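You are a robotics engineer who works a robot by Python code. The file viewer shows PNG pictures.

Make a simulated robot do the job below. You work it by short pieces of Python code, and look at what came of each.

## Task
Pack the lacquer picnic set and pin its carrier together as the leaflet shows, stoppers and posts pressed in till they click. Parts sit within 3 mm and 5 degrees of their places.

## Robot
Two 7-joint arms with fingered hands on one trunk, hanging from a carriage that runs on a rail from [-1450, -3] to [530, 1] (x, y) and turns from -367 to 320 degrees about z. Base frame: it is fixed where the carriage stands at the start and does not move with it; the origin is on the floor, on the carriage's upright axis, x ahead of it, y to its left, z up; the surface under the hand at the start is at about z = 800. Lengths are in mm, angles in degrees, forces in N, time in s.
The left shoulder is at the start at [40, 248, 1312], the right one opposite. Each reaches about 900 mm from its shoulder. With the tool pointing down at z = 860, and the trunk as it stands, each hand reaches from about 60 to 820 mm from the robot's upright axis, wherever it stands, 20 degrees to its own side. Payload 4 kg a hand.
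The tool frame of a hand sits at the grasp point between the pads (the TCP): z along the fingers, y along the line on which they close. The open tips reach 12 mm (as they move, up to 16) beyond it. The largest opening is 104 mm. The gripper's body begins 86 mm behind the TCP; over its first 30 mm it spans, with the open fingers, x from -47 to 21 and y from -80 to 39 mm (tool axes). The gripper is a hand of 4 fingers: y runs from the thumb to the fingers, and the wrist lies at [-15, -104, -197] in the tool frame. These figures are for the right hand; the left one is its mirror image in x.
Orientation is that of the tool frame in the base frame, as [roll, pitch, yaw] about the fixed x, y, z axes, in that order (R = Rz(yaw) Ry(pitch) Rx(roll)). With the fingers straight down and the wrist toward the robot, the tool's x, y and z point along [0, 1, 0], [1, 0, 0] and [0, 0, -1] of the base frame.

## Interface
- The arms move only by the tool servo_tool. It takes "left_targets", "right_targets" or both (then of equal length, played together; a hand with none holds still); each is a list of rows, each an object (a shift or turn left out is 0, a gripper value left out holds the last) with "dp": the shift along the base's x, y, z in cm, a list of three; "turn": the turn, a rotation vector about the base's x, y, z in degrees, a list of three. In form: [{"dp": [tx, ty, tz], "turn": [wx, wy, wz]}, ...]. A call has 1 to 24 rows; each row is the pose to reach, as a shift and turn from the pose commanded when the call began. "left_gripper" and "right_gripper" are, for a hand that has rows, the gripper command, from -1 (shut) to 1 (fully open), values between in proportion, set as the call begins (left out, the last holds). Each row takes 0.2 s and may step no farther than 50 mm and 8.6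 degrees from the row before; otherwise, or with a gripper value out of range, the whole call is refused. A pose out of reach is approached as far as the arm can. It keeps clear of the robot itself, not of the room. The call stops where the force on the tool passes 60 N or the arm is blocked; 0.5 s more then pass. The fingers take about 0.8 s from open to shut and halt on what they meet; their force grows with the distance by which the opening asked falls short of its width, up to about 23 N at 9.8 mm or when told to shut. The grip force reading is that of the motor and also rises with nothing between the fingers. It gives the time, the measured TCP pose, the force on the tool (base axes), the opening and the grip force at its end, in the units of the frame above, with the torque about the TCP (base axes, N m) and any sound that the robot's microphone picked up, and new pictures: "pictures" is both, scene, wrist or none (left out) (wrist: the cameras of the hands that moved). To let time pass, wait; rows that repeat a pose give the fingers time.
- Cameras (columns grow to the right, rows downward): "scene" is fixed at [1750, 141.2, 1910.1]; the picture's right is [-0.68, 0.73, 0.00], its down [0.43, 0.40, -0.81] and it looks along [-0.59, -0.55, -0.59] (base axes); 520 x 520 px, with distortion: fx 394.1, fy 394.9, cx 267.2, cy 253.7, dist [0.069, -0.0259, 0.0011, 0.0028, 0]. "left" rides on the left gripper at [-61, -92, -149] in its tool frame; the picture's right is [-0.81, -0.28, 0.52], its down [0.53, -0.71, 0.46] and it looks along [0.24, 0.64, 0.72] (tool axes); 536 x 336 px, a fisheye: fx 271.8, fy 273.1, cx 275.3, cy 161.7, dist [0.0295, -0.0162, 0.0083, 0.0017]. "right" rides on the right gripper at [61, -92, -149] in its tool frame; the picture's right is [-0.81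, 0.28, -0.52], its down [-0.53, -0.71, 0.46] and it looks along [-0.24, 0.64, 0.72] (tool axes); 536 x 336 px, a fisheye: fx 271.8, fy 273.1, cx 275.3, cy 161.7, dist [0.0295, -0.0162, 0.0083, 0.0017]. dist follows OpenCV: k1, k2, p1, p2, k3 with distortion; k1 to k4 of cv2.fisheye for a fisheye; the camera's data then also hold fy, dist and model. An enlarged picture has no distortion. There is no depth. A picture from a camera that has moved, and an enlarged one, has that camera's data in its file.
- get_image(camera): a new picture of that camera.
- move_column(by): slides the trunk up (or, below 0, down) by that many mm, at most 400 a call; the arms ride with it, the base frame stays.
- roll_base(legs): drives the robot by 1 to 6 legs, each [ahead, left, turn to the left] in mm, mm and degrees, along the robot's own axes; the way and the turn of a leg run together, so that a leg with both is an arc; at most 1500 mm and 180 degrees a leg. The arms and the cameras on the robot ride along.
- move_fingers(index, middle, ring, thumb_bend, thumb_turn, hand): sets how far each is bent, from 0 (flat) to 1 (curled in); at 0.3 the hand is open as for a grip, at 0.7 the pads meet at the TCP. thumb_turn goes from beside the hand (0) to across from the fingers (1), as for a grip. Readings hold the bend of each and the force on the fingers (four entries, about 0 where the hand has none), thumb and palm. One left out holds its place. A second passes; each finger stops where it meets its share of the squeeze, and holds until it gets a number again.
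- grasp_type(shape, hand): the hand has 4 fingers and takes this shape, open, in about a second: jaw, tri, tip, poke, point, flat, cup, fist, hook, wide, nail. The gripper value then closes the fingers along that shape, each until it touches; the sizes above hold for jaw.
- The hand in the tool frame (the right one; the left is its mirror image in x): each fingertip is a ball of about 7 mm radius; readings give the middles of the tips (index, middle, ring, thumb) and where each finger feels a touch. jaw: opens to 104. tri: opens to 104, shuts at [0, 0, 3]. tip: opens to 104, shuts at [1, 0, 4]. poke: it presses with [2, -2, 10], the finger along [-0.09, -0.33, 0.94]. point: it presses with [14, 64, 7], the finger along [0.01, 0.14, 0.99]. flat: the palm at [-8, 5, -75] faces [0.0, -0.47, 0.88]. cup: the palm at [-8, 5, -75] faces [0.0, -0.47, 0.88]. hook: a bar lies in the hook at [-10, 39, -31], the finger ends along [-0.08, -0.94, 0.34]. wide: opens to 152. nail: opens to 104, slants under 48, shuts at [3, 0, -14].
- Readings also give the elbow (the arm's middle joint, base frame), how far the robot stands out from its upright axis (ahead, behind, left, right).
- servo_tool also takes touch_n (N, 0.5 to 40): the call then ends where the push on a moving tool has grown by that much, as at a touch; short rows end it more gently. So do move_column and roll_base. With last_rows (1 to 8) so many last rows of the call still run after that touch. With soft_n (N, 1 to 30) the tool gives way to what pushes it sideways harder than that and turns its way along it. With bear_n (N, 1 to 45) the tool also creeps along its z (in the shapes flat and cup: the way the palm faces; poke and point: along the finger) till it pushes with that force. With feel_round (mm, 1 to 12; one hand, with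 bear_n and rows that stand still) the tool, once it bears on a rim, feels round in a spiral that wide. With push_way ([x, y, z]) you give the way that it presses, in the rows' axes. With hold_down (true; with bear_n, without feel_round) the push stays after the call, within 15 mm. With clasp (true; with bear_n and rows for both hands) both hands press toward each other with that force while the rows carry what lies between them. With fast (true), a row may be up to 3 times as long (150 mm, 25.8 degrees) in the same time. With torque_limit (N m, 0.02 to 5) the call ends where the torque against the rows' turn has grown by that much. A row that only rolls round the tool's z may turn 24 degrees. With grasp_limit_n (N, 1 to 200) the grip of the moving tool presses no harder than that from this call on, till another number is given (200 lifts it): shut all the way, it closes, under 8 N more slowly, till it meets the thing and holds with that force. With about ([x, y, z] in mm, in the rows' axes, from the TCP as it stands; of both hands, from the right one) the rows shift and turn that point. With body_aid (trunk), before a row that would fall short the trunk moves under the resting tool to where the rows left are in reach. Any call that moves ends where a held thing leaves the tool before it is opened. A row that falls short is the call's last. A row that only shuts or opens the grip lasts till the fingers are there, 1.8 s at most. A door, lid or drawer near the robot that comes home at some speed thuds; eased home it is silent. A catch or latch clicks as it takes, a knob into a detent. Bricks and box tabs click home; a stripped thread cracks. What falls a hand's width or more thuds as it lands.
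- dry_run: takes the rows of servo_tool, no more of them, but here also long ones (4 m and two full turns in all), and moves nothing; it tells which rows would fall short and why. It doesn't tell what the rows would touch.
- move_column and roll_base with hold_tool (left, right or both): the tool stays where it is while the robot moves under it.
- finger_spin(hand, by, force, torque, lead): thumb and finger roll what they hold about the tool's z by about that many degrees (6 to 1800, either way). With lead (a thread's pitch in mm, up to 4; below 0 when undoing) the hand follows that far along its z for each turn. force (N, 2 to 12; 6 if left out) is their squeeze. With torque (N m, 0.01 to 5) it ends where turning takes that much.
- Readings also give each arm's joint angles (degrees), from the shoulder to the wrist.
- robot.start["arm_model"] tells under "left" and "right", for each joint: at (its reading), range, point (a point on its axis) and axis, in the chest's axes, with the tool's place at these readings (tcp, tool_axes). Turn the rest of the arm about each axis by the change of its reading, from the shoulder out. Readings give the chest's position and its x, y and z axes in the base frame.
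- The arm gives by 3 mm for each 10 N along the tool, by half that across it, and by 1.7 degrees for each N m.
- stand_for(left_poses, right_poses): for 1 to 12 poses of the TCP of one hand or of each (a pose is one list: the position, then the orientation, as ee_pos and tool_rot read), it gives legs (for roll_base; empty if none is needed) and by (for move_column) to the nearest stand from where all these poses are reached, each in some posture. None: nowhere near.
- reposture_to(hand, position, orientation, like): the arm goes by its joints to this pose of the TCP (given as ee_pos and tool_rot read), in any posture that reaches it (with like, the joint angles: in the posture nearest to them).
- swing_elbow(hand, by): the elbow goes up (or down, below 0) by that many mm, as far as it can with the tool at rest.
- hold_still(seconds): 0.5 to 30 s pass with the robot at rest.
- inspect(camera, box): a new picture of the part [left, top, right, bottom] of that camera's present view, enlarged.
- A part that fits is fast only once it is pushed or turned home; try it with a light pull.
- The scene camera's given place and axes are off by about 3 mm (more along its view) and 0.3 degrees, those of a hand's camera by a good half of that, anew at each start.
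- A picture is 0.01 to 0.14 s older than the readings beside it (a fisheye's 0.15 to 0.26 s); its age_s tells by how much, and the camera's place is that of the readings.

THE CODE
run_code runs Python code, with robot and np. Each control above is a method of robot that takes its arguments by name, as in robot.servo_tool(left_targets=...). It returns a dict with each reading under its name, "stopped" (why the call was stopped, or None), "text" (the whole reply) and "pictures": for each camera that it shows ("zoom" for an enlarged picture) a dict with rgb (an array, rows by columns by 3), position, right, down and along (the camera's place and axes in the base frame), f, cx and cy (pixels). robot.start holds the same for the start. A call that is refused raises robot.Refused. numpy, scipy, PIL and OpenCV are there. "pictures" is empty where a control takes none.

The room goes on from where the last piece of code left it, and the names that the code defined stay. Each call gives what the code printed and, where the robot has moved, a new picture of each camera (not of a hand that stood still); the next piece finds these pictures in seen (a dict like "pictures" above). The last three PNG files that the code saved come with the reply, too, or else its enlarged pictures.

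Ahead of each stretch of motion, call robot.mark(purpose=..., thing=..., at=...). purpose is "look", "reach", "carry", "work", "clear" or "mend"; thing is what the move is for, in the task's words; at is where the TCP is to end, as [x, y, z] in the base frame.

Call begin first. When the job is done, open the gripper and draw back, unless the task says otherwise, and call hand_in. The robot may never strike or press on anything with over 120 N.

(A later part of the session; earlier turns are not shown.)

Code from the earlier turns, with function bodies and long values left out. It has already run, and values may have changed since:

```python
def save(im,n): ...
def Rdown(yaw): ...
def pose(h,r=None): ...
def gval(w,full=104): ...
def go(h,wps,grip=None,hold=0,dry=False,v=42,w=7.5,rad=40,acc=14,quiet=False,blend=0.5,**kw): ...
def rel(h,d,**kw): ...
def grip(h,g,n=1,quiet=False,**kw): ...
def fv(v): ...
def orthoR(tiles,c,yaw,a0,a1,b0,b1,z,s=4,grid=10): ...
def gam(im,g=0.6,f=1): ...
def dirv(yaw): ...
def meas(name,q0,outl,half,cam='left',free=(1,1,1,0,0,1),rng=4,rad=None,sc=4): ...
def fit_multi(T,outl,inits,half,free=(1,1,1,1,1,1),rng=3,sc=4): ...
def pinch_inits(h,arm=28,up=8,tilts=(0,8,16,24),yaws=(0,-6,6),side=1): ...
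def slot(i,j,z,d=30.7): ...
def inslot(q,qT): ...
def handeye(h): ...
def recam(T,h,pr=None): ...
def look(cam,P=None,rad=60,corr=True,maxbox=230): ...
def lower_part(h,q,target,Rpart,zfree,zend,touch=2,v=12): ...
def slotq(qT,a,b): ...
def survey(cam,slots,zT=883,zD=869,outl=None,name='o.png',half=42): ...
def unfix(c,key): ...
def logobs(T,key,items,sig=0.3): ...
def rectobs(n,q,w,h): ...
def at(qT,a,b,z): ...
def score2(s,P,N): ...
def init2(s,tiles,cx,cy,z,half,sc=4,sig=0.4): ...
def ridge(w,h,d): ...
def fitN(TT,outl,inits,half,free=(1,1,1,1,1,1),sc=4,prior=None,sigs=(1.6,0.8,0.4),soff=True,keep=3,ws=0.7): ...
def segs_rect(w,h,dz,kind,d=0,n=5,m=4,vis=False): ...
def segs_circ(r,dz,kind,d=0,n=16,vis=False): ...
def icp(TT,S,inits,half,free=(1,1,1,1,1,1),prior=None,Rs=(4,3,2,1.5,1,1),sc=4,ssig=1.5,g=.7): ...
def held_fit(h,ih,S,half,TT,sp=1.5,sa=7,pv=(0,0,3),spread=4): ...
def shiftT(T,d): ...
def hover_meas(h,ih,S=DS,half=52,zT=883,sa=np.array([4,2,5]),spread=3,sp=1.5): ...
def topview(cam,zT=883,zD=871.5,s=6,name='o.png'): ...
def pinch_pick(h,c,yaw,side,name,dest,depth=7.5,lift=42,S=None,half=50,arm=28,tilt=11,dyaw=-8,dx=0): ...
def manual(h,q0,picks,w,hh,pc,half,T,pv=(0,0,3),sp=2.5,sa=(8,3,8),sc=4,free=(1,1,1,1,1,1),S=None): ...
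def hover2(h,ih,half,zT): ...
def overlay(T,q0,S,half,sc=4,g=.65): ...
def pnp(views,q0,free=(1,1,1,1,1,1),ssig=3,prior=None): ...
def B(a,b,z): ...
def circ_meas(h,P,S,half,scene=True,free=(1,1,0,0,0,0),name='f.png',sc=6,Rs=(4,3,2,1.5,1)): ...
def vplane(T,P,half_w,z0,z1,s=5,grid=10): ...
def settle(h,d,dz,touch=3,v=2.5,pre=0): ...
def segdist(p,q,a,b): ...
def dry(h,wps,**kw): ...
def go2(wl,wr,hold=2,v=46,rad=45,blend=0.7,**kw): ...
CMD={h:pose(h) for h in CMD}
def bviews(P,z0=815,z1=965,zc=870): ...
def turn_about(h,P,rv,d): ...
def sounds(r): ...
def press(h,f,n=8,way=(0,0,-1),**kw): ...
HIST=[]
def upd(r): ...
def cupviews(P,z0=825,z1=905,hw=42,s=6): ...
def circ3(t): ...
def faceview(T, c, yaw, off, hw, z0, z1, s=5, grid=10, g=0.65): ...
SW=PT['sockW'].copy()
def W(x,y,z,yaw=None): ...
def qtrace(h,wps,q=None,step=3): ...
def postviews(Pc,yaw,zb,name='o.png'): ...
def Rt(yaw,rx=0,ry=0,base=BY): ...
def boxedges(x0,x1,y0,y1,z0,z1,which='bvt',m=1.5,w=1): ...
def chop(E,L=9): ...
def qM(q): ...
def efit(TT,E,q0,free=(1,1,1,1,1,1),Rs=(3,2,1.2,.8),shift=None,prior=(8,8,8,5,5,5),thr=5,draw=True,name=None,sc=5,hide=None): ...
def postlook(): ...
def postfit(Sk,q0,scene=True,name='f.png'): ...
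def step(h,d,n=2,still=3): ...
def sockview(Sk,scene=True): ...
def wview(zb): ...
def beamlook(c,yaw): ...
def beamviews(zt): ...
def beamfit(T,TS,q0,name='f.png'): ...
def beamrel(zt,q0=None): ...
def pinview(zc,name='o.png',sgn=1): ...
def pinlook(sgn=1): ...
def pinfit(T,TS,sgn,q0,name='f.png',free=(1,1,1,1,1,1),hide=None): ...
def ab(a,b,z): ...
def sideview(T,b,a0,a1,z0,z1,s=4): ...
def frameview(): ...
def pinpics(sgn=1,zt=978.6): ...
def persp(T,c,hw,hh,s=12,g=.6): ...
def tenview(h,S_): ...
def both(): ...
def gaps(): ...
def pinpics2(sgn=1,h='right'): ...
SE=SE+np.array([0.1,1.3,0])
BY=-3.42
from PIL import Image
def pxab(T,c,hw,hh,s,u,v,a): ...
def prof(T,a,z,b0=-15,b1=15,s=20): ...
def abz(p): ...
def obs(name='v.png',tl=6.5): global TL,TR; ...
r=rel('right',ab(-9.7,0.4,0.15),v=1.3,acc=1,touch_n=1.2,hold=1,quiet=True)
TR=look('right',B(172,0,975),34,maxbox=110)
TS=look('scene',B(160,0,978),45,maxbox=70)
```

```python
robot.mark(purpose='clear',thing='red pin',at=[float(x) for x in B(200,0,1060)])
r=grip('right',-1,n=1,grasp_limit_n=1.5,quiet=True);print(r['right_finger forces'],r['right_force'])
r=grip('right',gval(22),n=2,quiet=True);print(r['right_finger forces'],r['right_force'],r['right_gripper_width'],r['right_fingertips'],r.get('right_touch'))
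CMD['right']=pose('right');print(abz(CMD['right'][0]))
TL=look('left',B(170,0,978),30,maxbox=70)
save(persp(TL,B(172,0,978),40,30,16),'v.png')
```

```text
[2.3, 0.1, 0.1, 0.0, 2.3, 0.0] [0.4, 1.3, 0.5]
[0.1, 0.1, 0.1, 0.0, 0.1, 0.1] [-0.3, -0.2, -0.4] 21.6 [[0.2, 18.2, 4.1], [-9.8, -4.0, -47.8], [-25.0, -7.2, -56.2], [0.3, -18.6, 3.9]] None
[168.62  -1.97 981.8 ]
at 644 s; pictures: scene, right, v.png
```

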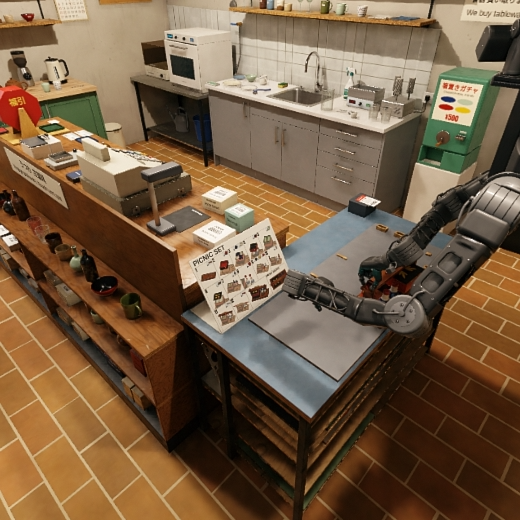

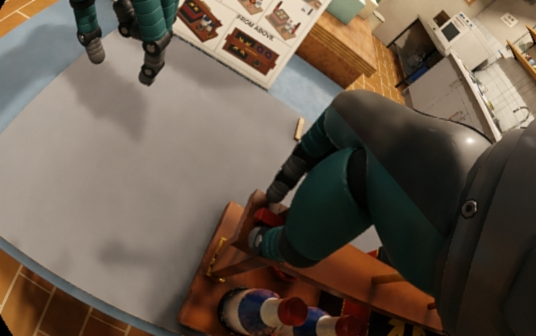

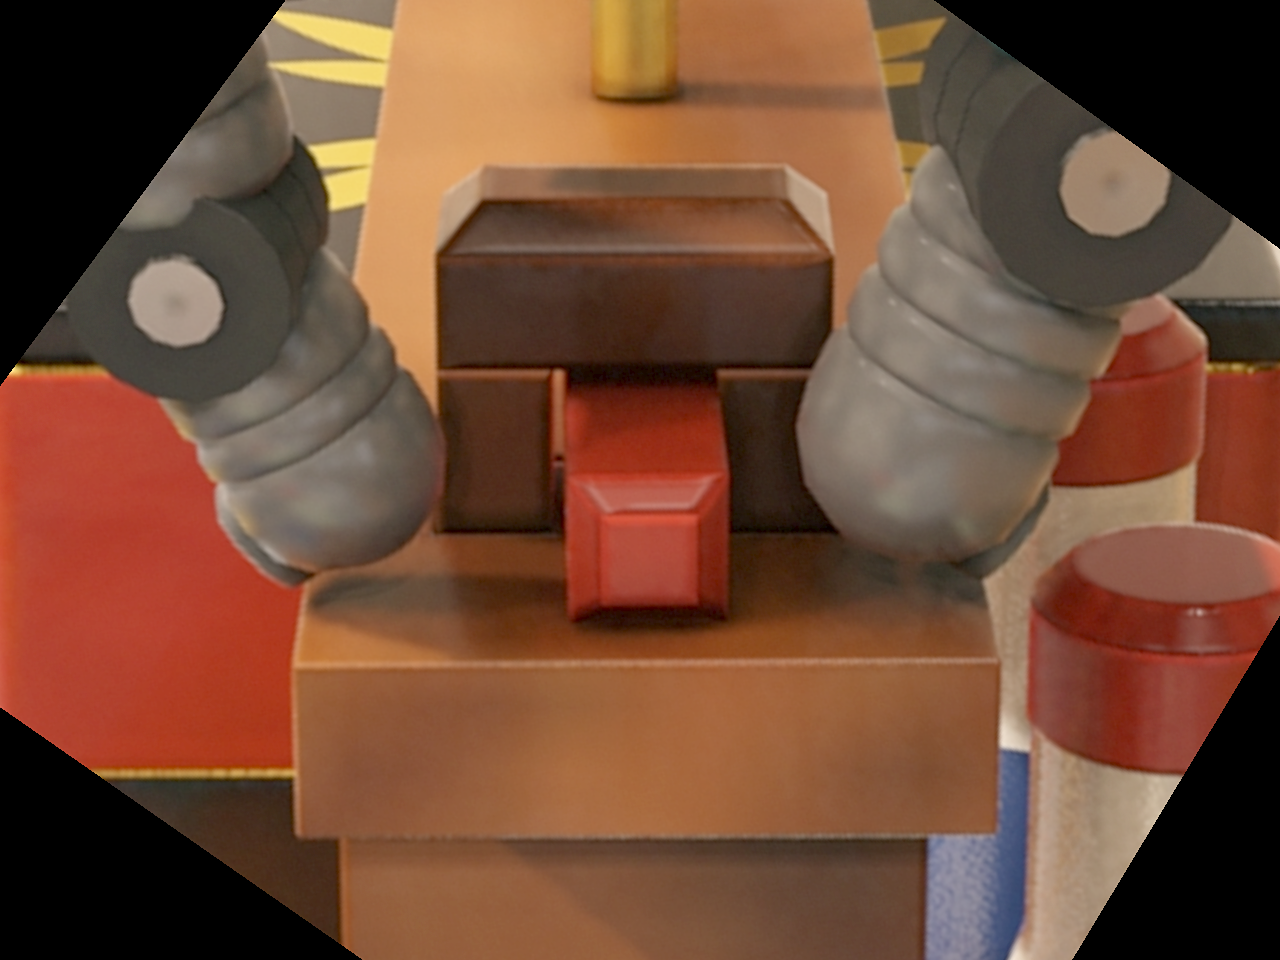

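```python
p=CMD['right'][0]
PR=np.array([400.,-235,1130])
robot.mark(purpose='clear',thing='red pin',at=[float(x) for x in PR])
w1=[(p+ab(3,0,25),None),(p+ab(0,0,100),None)]
r=go('right',w1,v=30,acc=5,rad=15,quiet=True);print(r['stopped'])
w2=[(B(40,50,1130),Rdown(-15)),(PR,Rdown(-35))]
print(dry('right',w2))
r=go('right',w2,grip=1,v=40,acc=12,rad=60,hold=1,grasp_limit_n=200)
for t in HIST:
    L=t.split('\n');h=[l for l in L if l.startswith('heard')]
    if h: print([l for l in L if l.startswith('clock')],h)
```

```text
None
right right hand would fall short: row 8, 9, 10 (row 8: joint 4 at its end (1 is at the shoulder); short by 29.0 mm and 3.0 degrees; the last pose is in reach with the trunk moved by 100.0 mm; with body_aid the robot looks for a place from which the rows are in reach)
False
!! short by [ 65.6 -17.3  -2.2] 7.1
stopped: None clock 648.2
right pos [465.6, -252.3, 1127.8] rot [180.0, -0.1, -27.9] F [-0.4, 0.2, 1.1] T [0.01, 0.0, 0.0] w 103.6 ff [0.1, 0.0, 0.0, 0.1, 0.1, 0.1] q [90.0, 14.0, -116.0, 144.0, 58.0, -110.0, 163.0]
['clock: 411.0'] ['heard: snap']
['clock: 413.8'] ['heard: pop']
['clock: 417.2'] ['heard: snap']
['clock: 418.9'] ['heard: pop']
['clock: 422.2'] ['heard: snap']
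['clock: 446.8'] ['heard: snap']
['clock: 494.1'] ['heard: pop, pop']
['clock: 518.5'] ['heard: snap']
['clock: 532.6'] ['heard: pop, snap']
['clock: 542.9'] ['heard: snap']
['clock: 552.0'] ['heard: pop, pop']
['clock: 564.7'] ['heard: snap']
['clock: 568.5'] ['heard: snap']
['clock: 580.4'] ['heard: pop']
['clock: 599.3'] ['heard: snap']
at 648 s; pictures: scene, right
```

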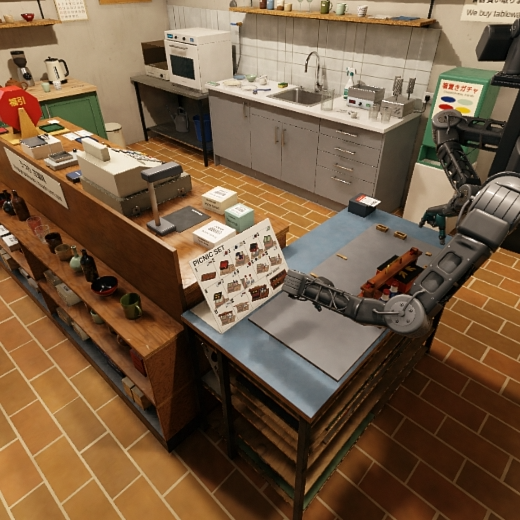

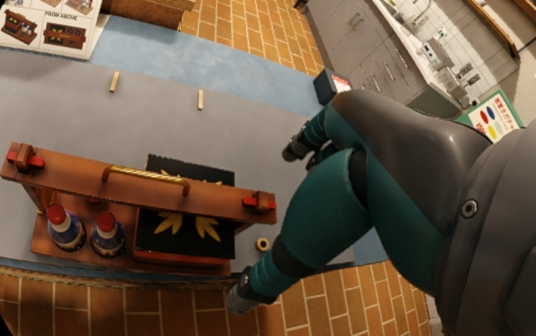

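```python
upd(robot.hold_still(seconds=0.5))
for h in ('left','right'): CMD[h]=pose(h)
print(len(HIST),HIST[0][:30])
import re
for t in HIST:
    if re.search('click|snap|pop|thud|crack',t):
        L=t.split('\n');print([l for l in L if l.startswith('clock')],[l[:100] for l in L if re.search('click|snap|pop|thud|crack',l)])
z=robot.inspect(camera='right',box=[0,125,290,290]);Image.fromarray(z['pictures']['zoom']['rgb']).save('a.png');print(z['pictures']['zoom']['rgb'].shape)
TR=[]
for P_ in (B(150,0,975),B(-150,0,975)): TR+=look('right',P_,40,maxbox=90)
save(np.vstack([np.hstack([gam(orthoR(TR,S_,BY,-36,36,-25,25,z,10,5)) for S_ in (SW,SE)]) for z in (978.7,968.6)]),'o.png')
TL=look('left',B(150,0,850),60,maxbox=110)
save(persp(TL,B(160,0,850),75,55,8),'v.png')
```

```text
207 clock: 336.3
left_ee_pos: [950
['clock: 411.0'] ['heard: snap']
['clock: 413.8'] ['heard: pop']
['clock: 417.2'] ['heard: snap']
['clock: 418.9'] ['heard: pop']
['clock: 422.2'] ['heard: snap']
['clock: 446.8'] ['heard: snap']
['clock: 494.1'] ['heard: pop, pop']
['clock: 518.5'] ['heard: snap']
['clock: 532.6'] ['heard: pop, snap']
['clock: 542.9'] ['heard: snap']
['clock: 552.0'] ['heard: pop, pop']
['clock: 564.7'] ['heard: snap']
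['clock: 568.5'] ['heard: snap']
['clock: 580.4'] ['heard: pop']
['clock: 599.3'] ['heard: snap']
(536, 536, 3)
at 649 s; pictures: scene, a.png, o.png, v.png
```

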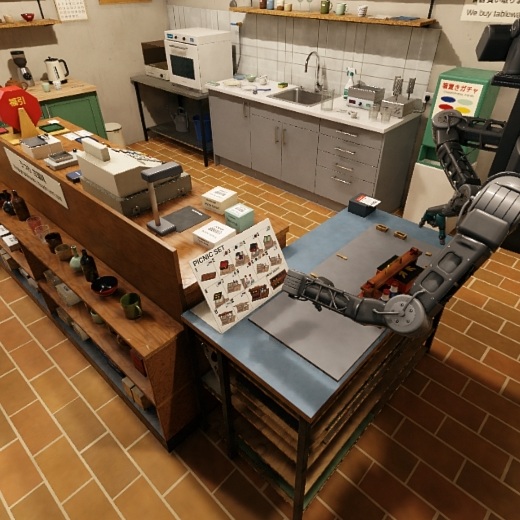

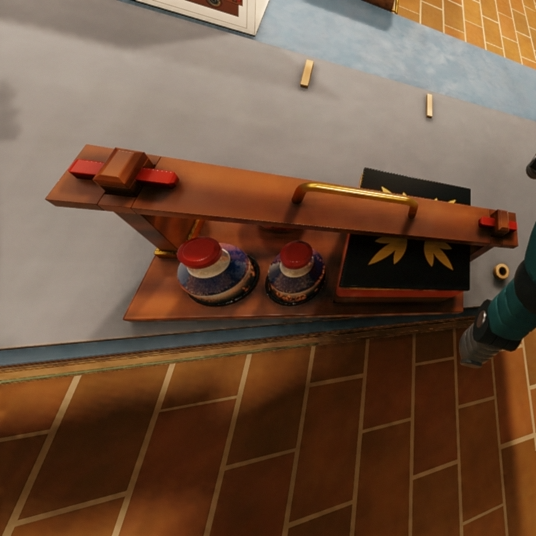

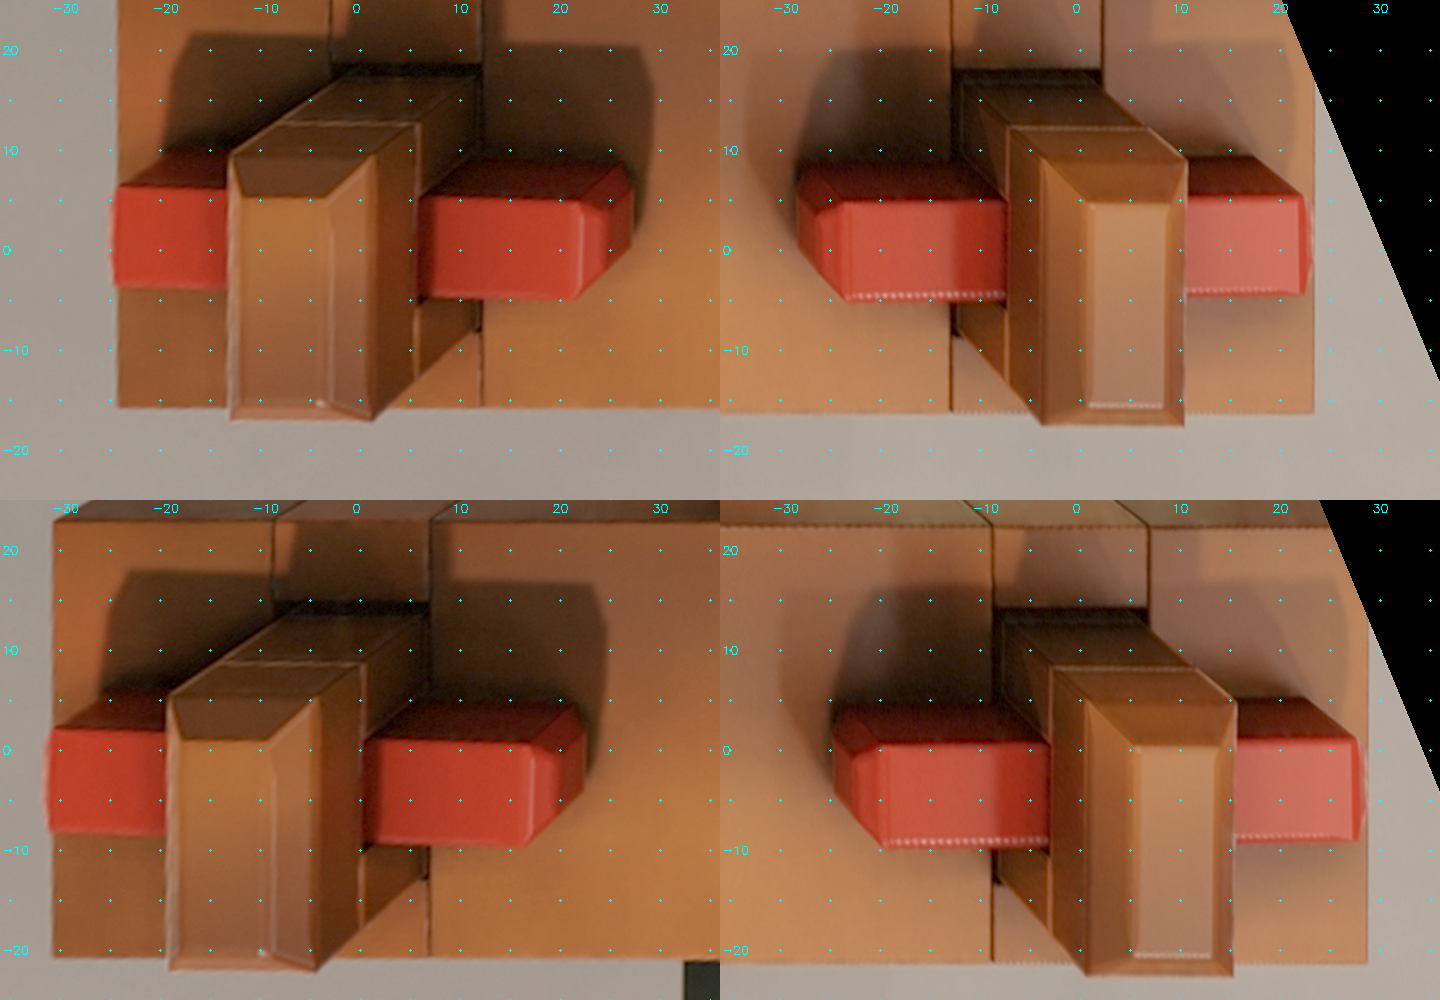

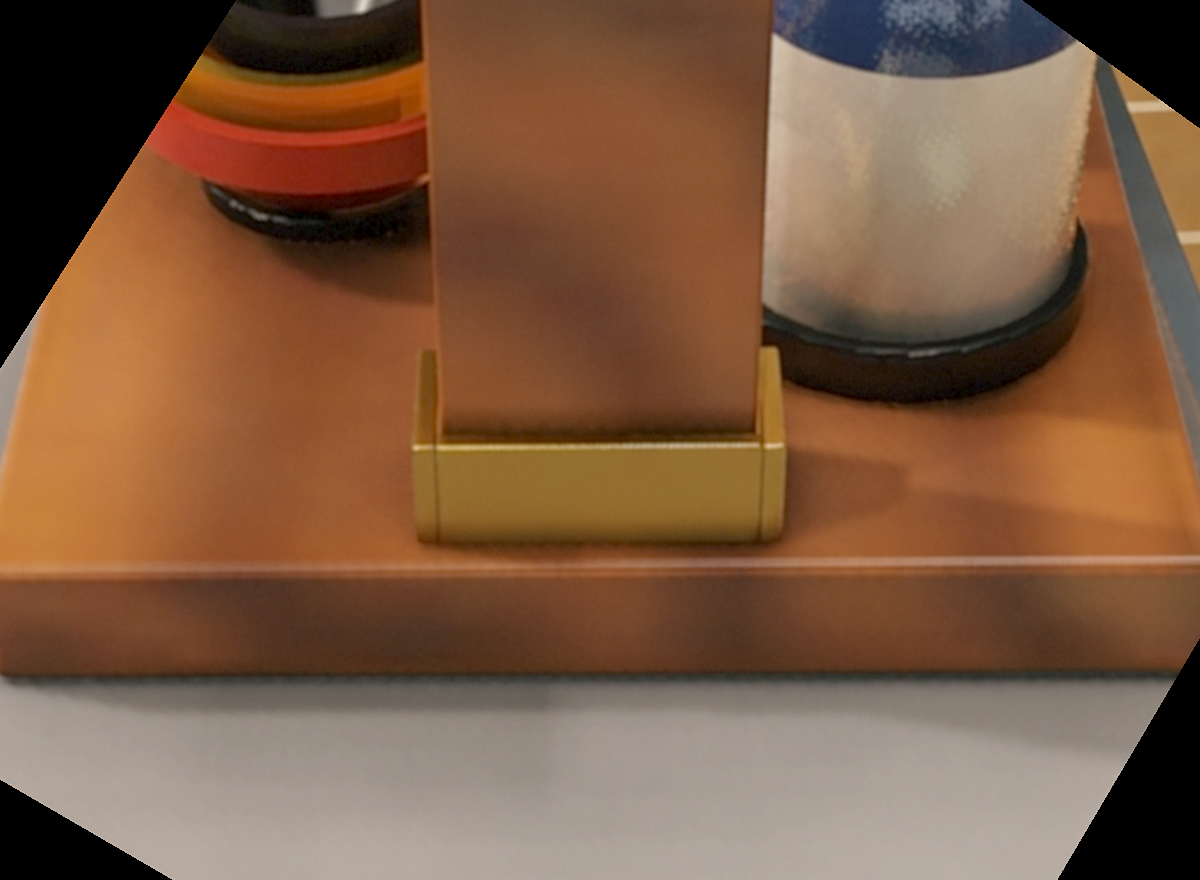

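```python
PE=np.array([950.,-188,930])
robot.mark(purpose='clear',thing='picnic set',at=[float(x) for x in PE])
wl=[((CMD['left'][0]+PE)/2+[5,0,8],Rt(-75,0,6)),(PE,Rdown(-55))]
if dry('left',wl): r=go('left',wl,grip=1,v=40,acc=10,hold=1,rad=60)
upd(robot.hold_still(seconds=0.5))
for h in ('left','right'): CMD[h]=pose(h)
z=robot.inspect(camera='scene',box=[340,238,436,334]);Image.fromarray(z['pictures']['zoom']['rgb']).resize((1040,1040),Image.LANCZOS).save('a.png')
z=robot.inspect(camera='scene',box=[182,212,302,337]);Image.fromarray(z['pictures']['zoom']['rgb']).resize((1200,1200),Image.LANCZOS).save('b.png')
z=robot.inspect(camera='right',box=[0,0,112,62]);Image.fromarray(z['pictures']['zoom']['rgb']).resize((1072,1072),Image.LANCZOS).save('c.png')
```

```text
stopped: None clock 651.2
left pos [950.5, -190.7, 929.6] rot [179.9, 0.1, -54.8] F [1.0, -0.2, 0.1] T [-0.02, 0.0, 0.01] w 98.8 ff [0.1, 0.0, 0.0, 0.1, 0.1, 0.0] q [-55.0, 36.0, 27.0, 113.0, 86.0, -58.0, -83.0]
at 652 s; pictures: scene, left, a.png, b.png, c.png
```

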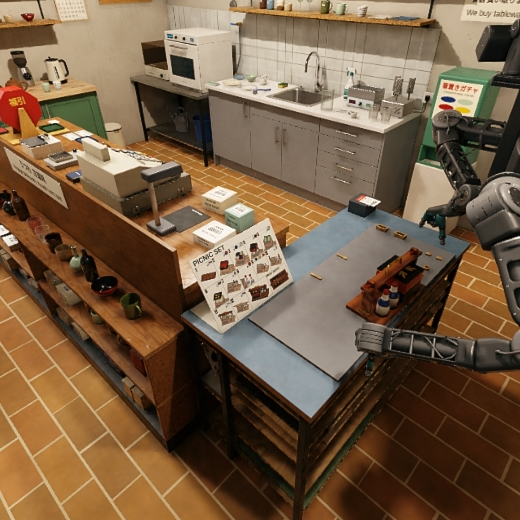

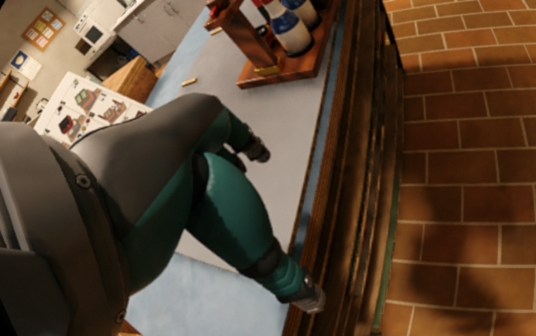

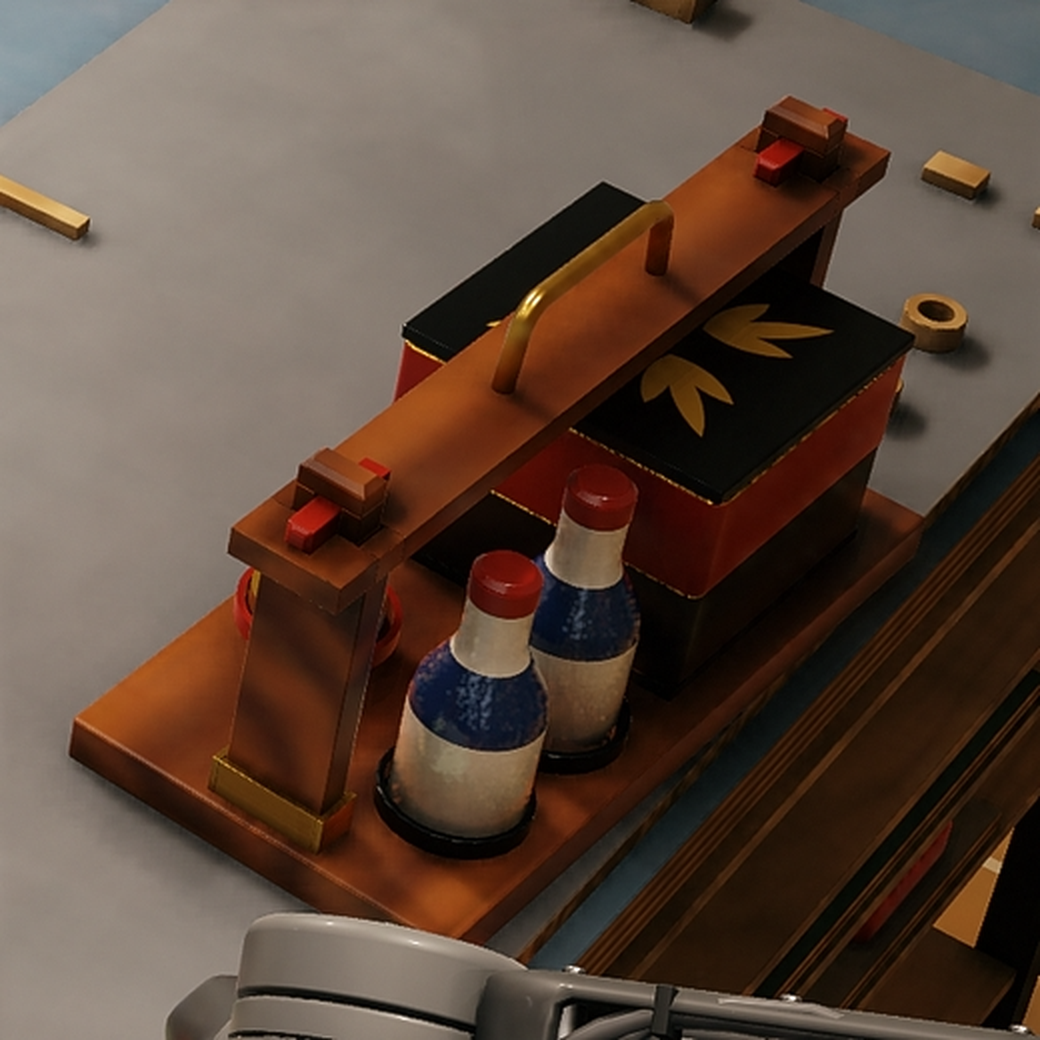

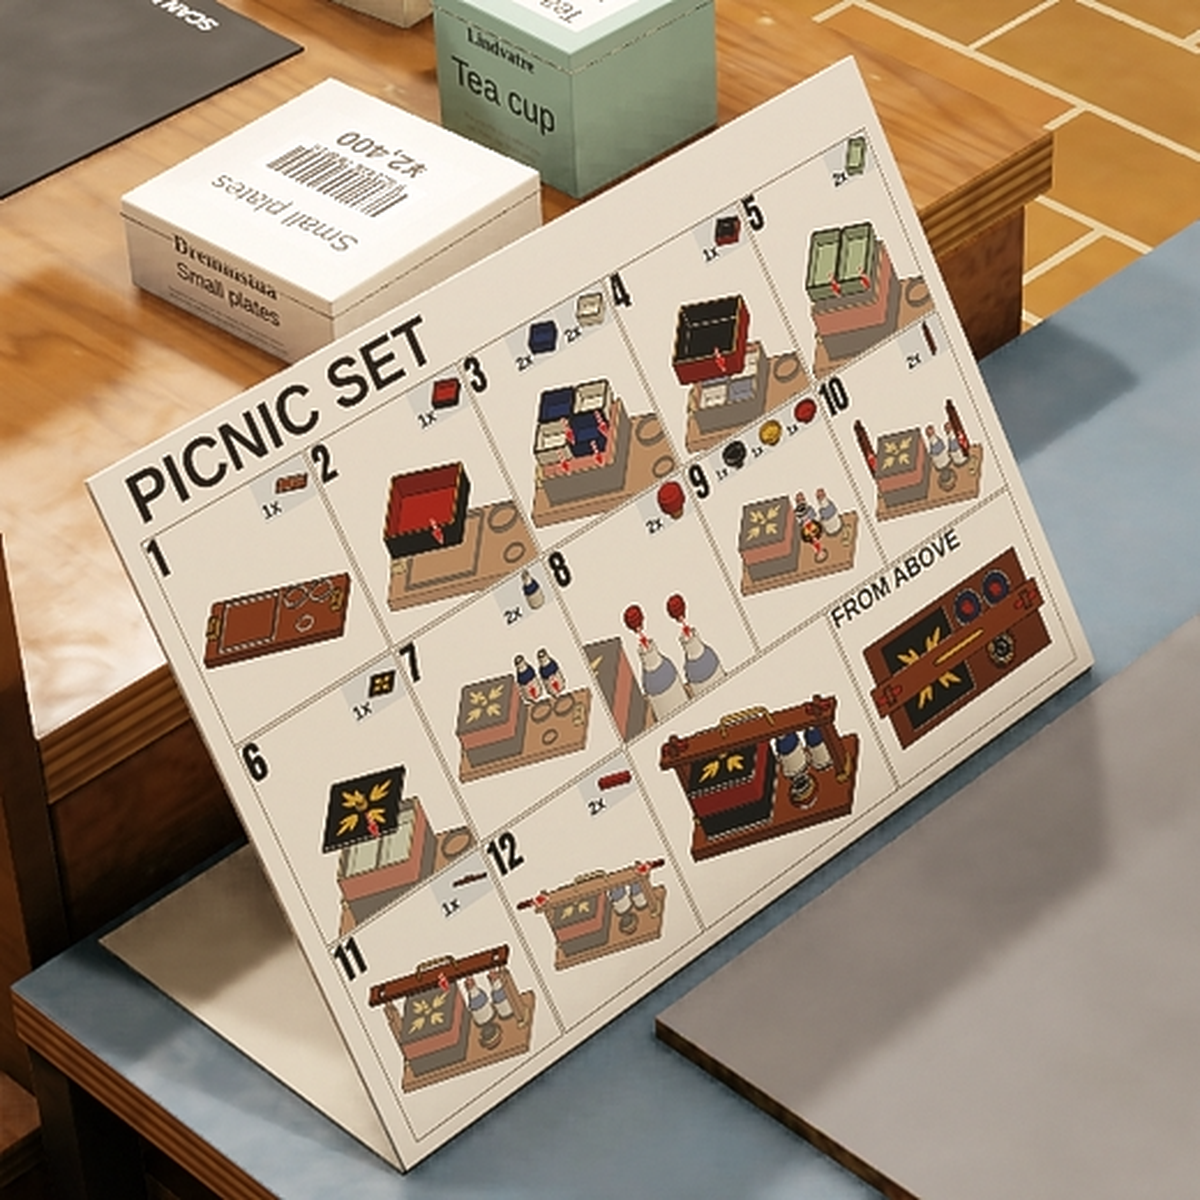

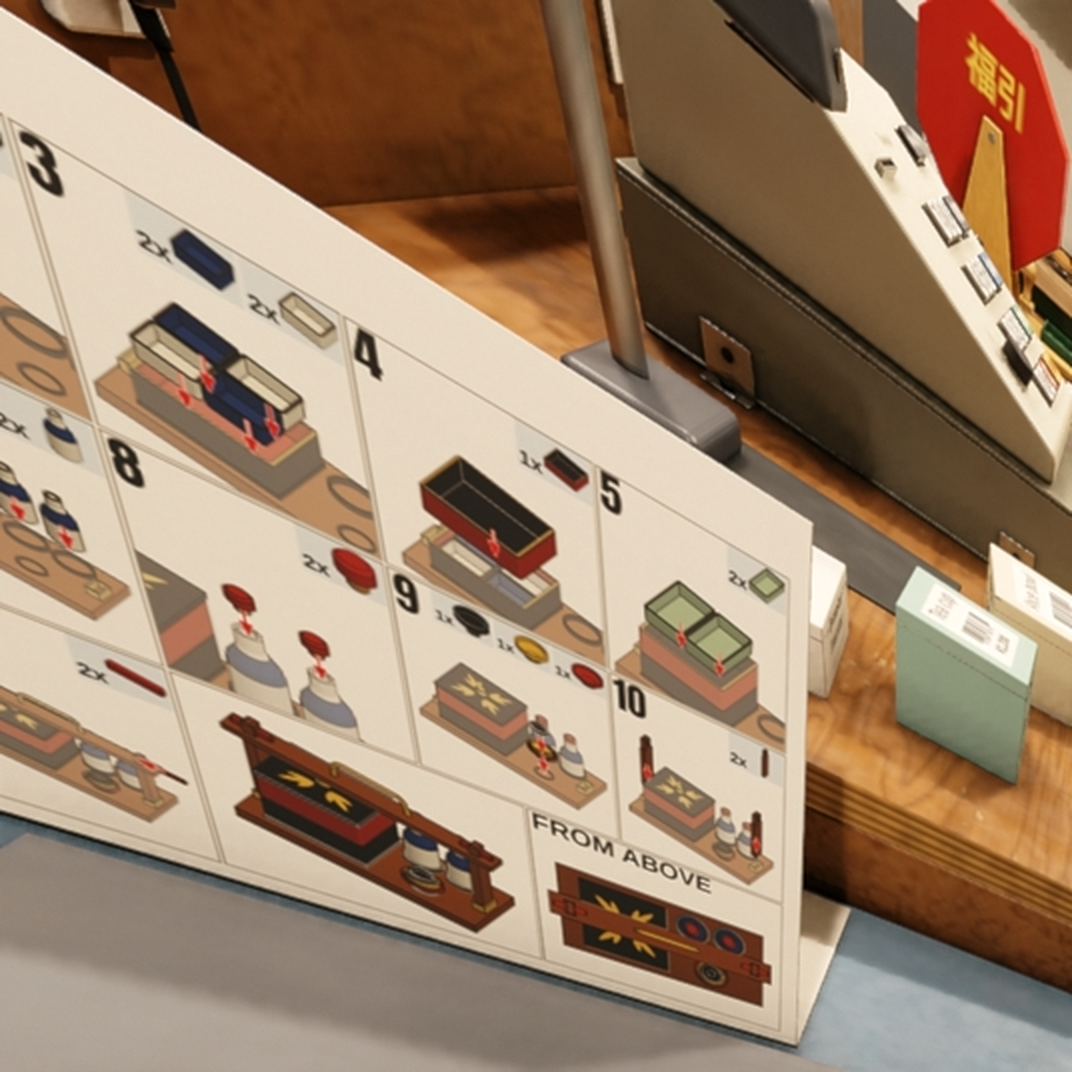

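Request:
hand_in()

```text
Handed in.
```

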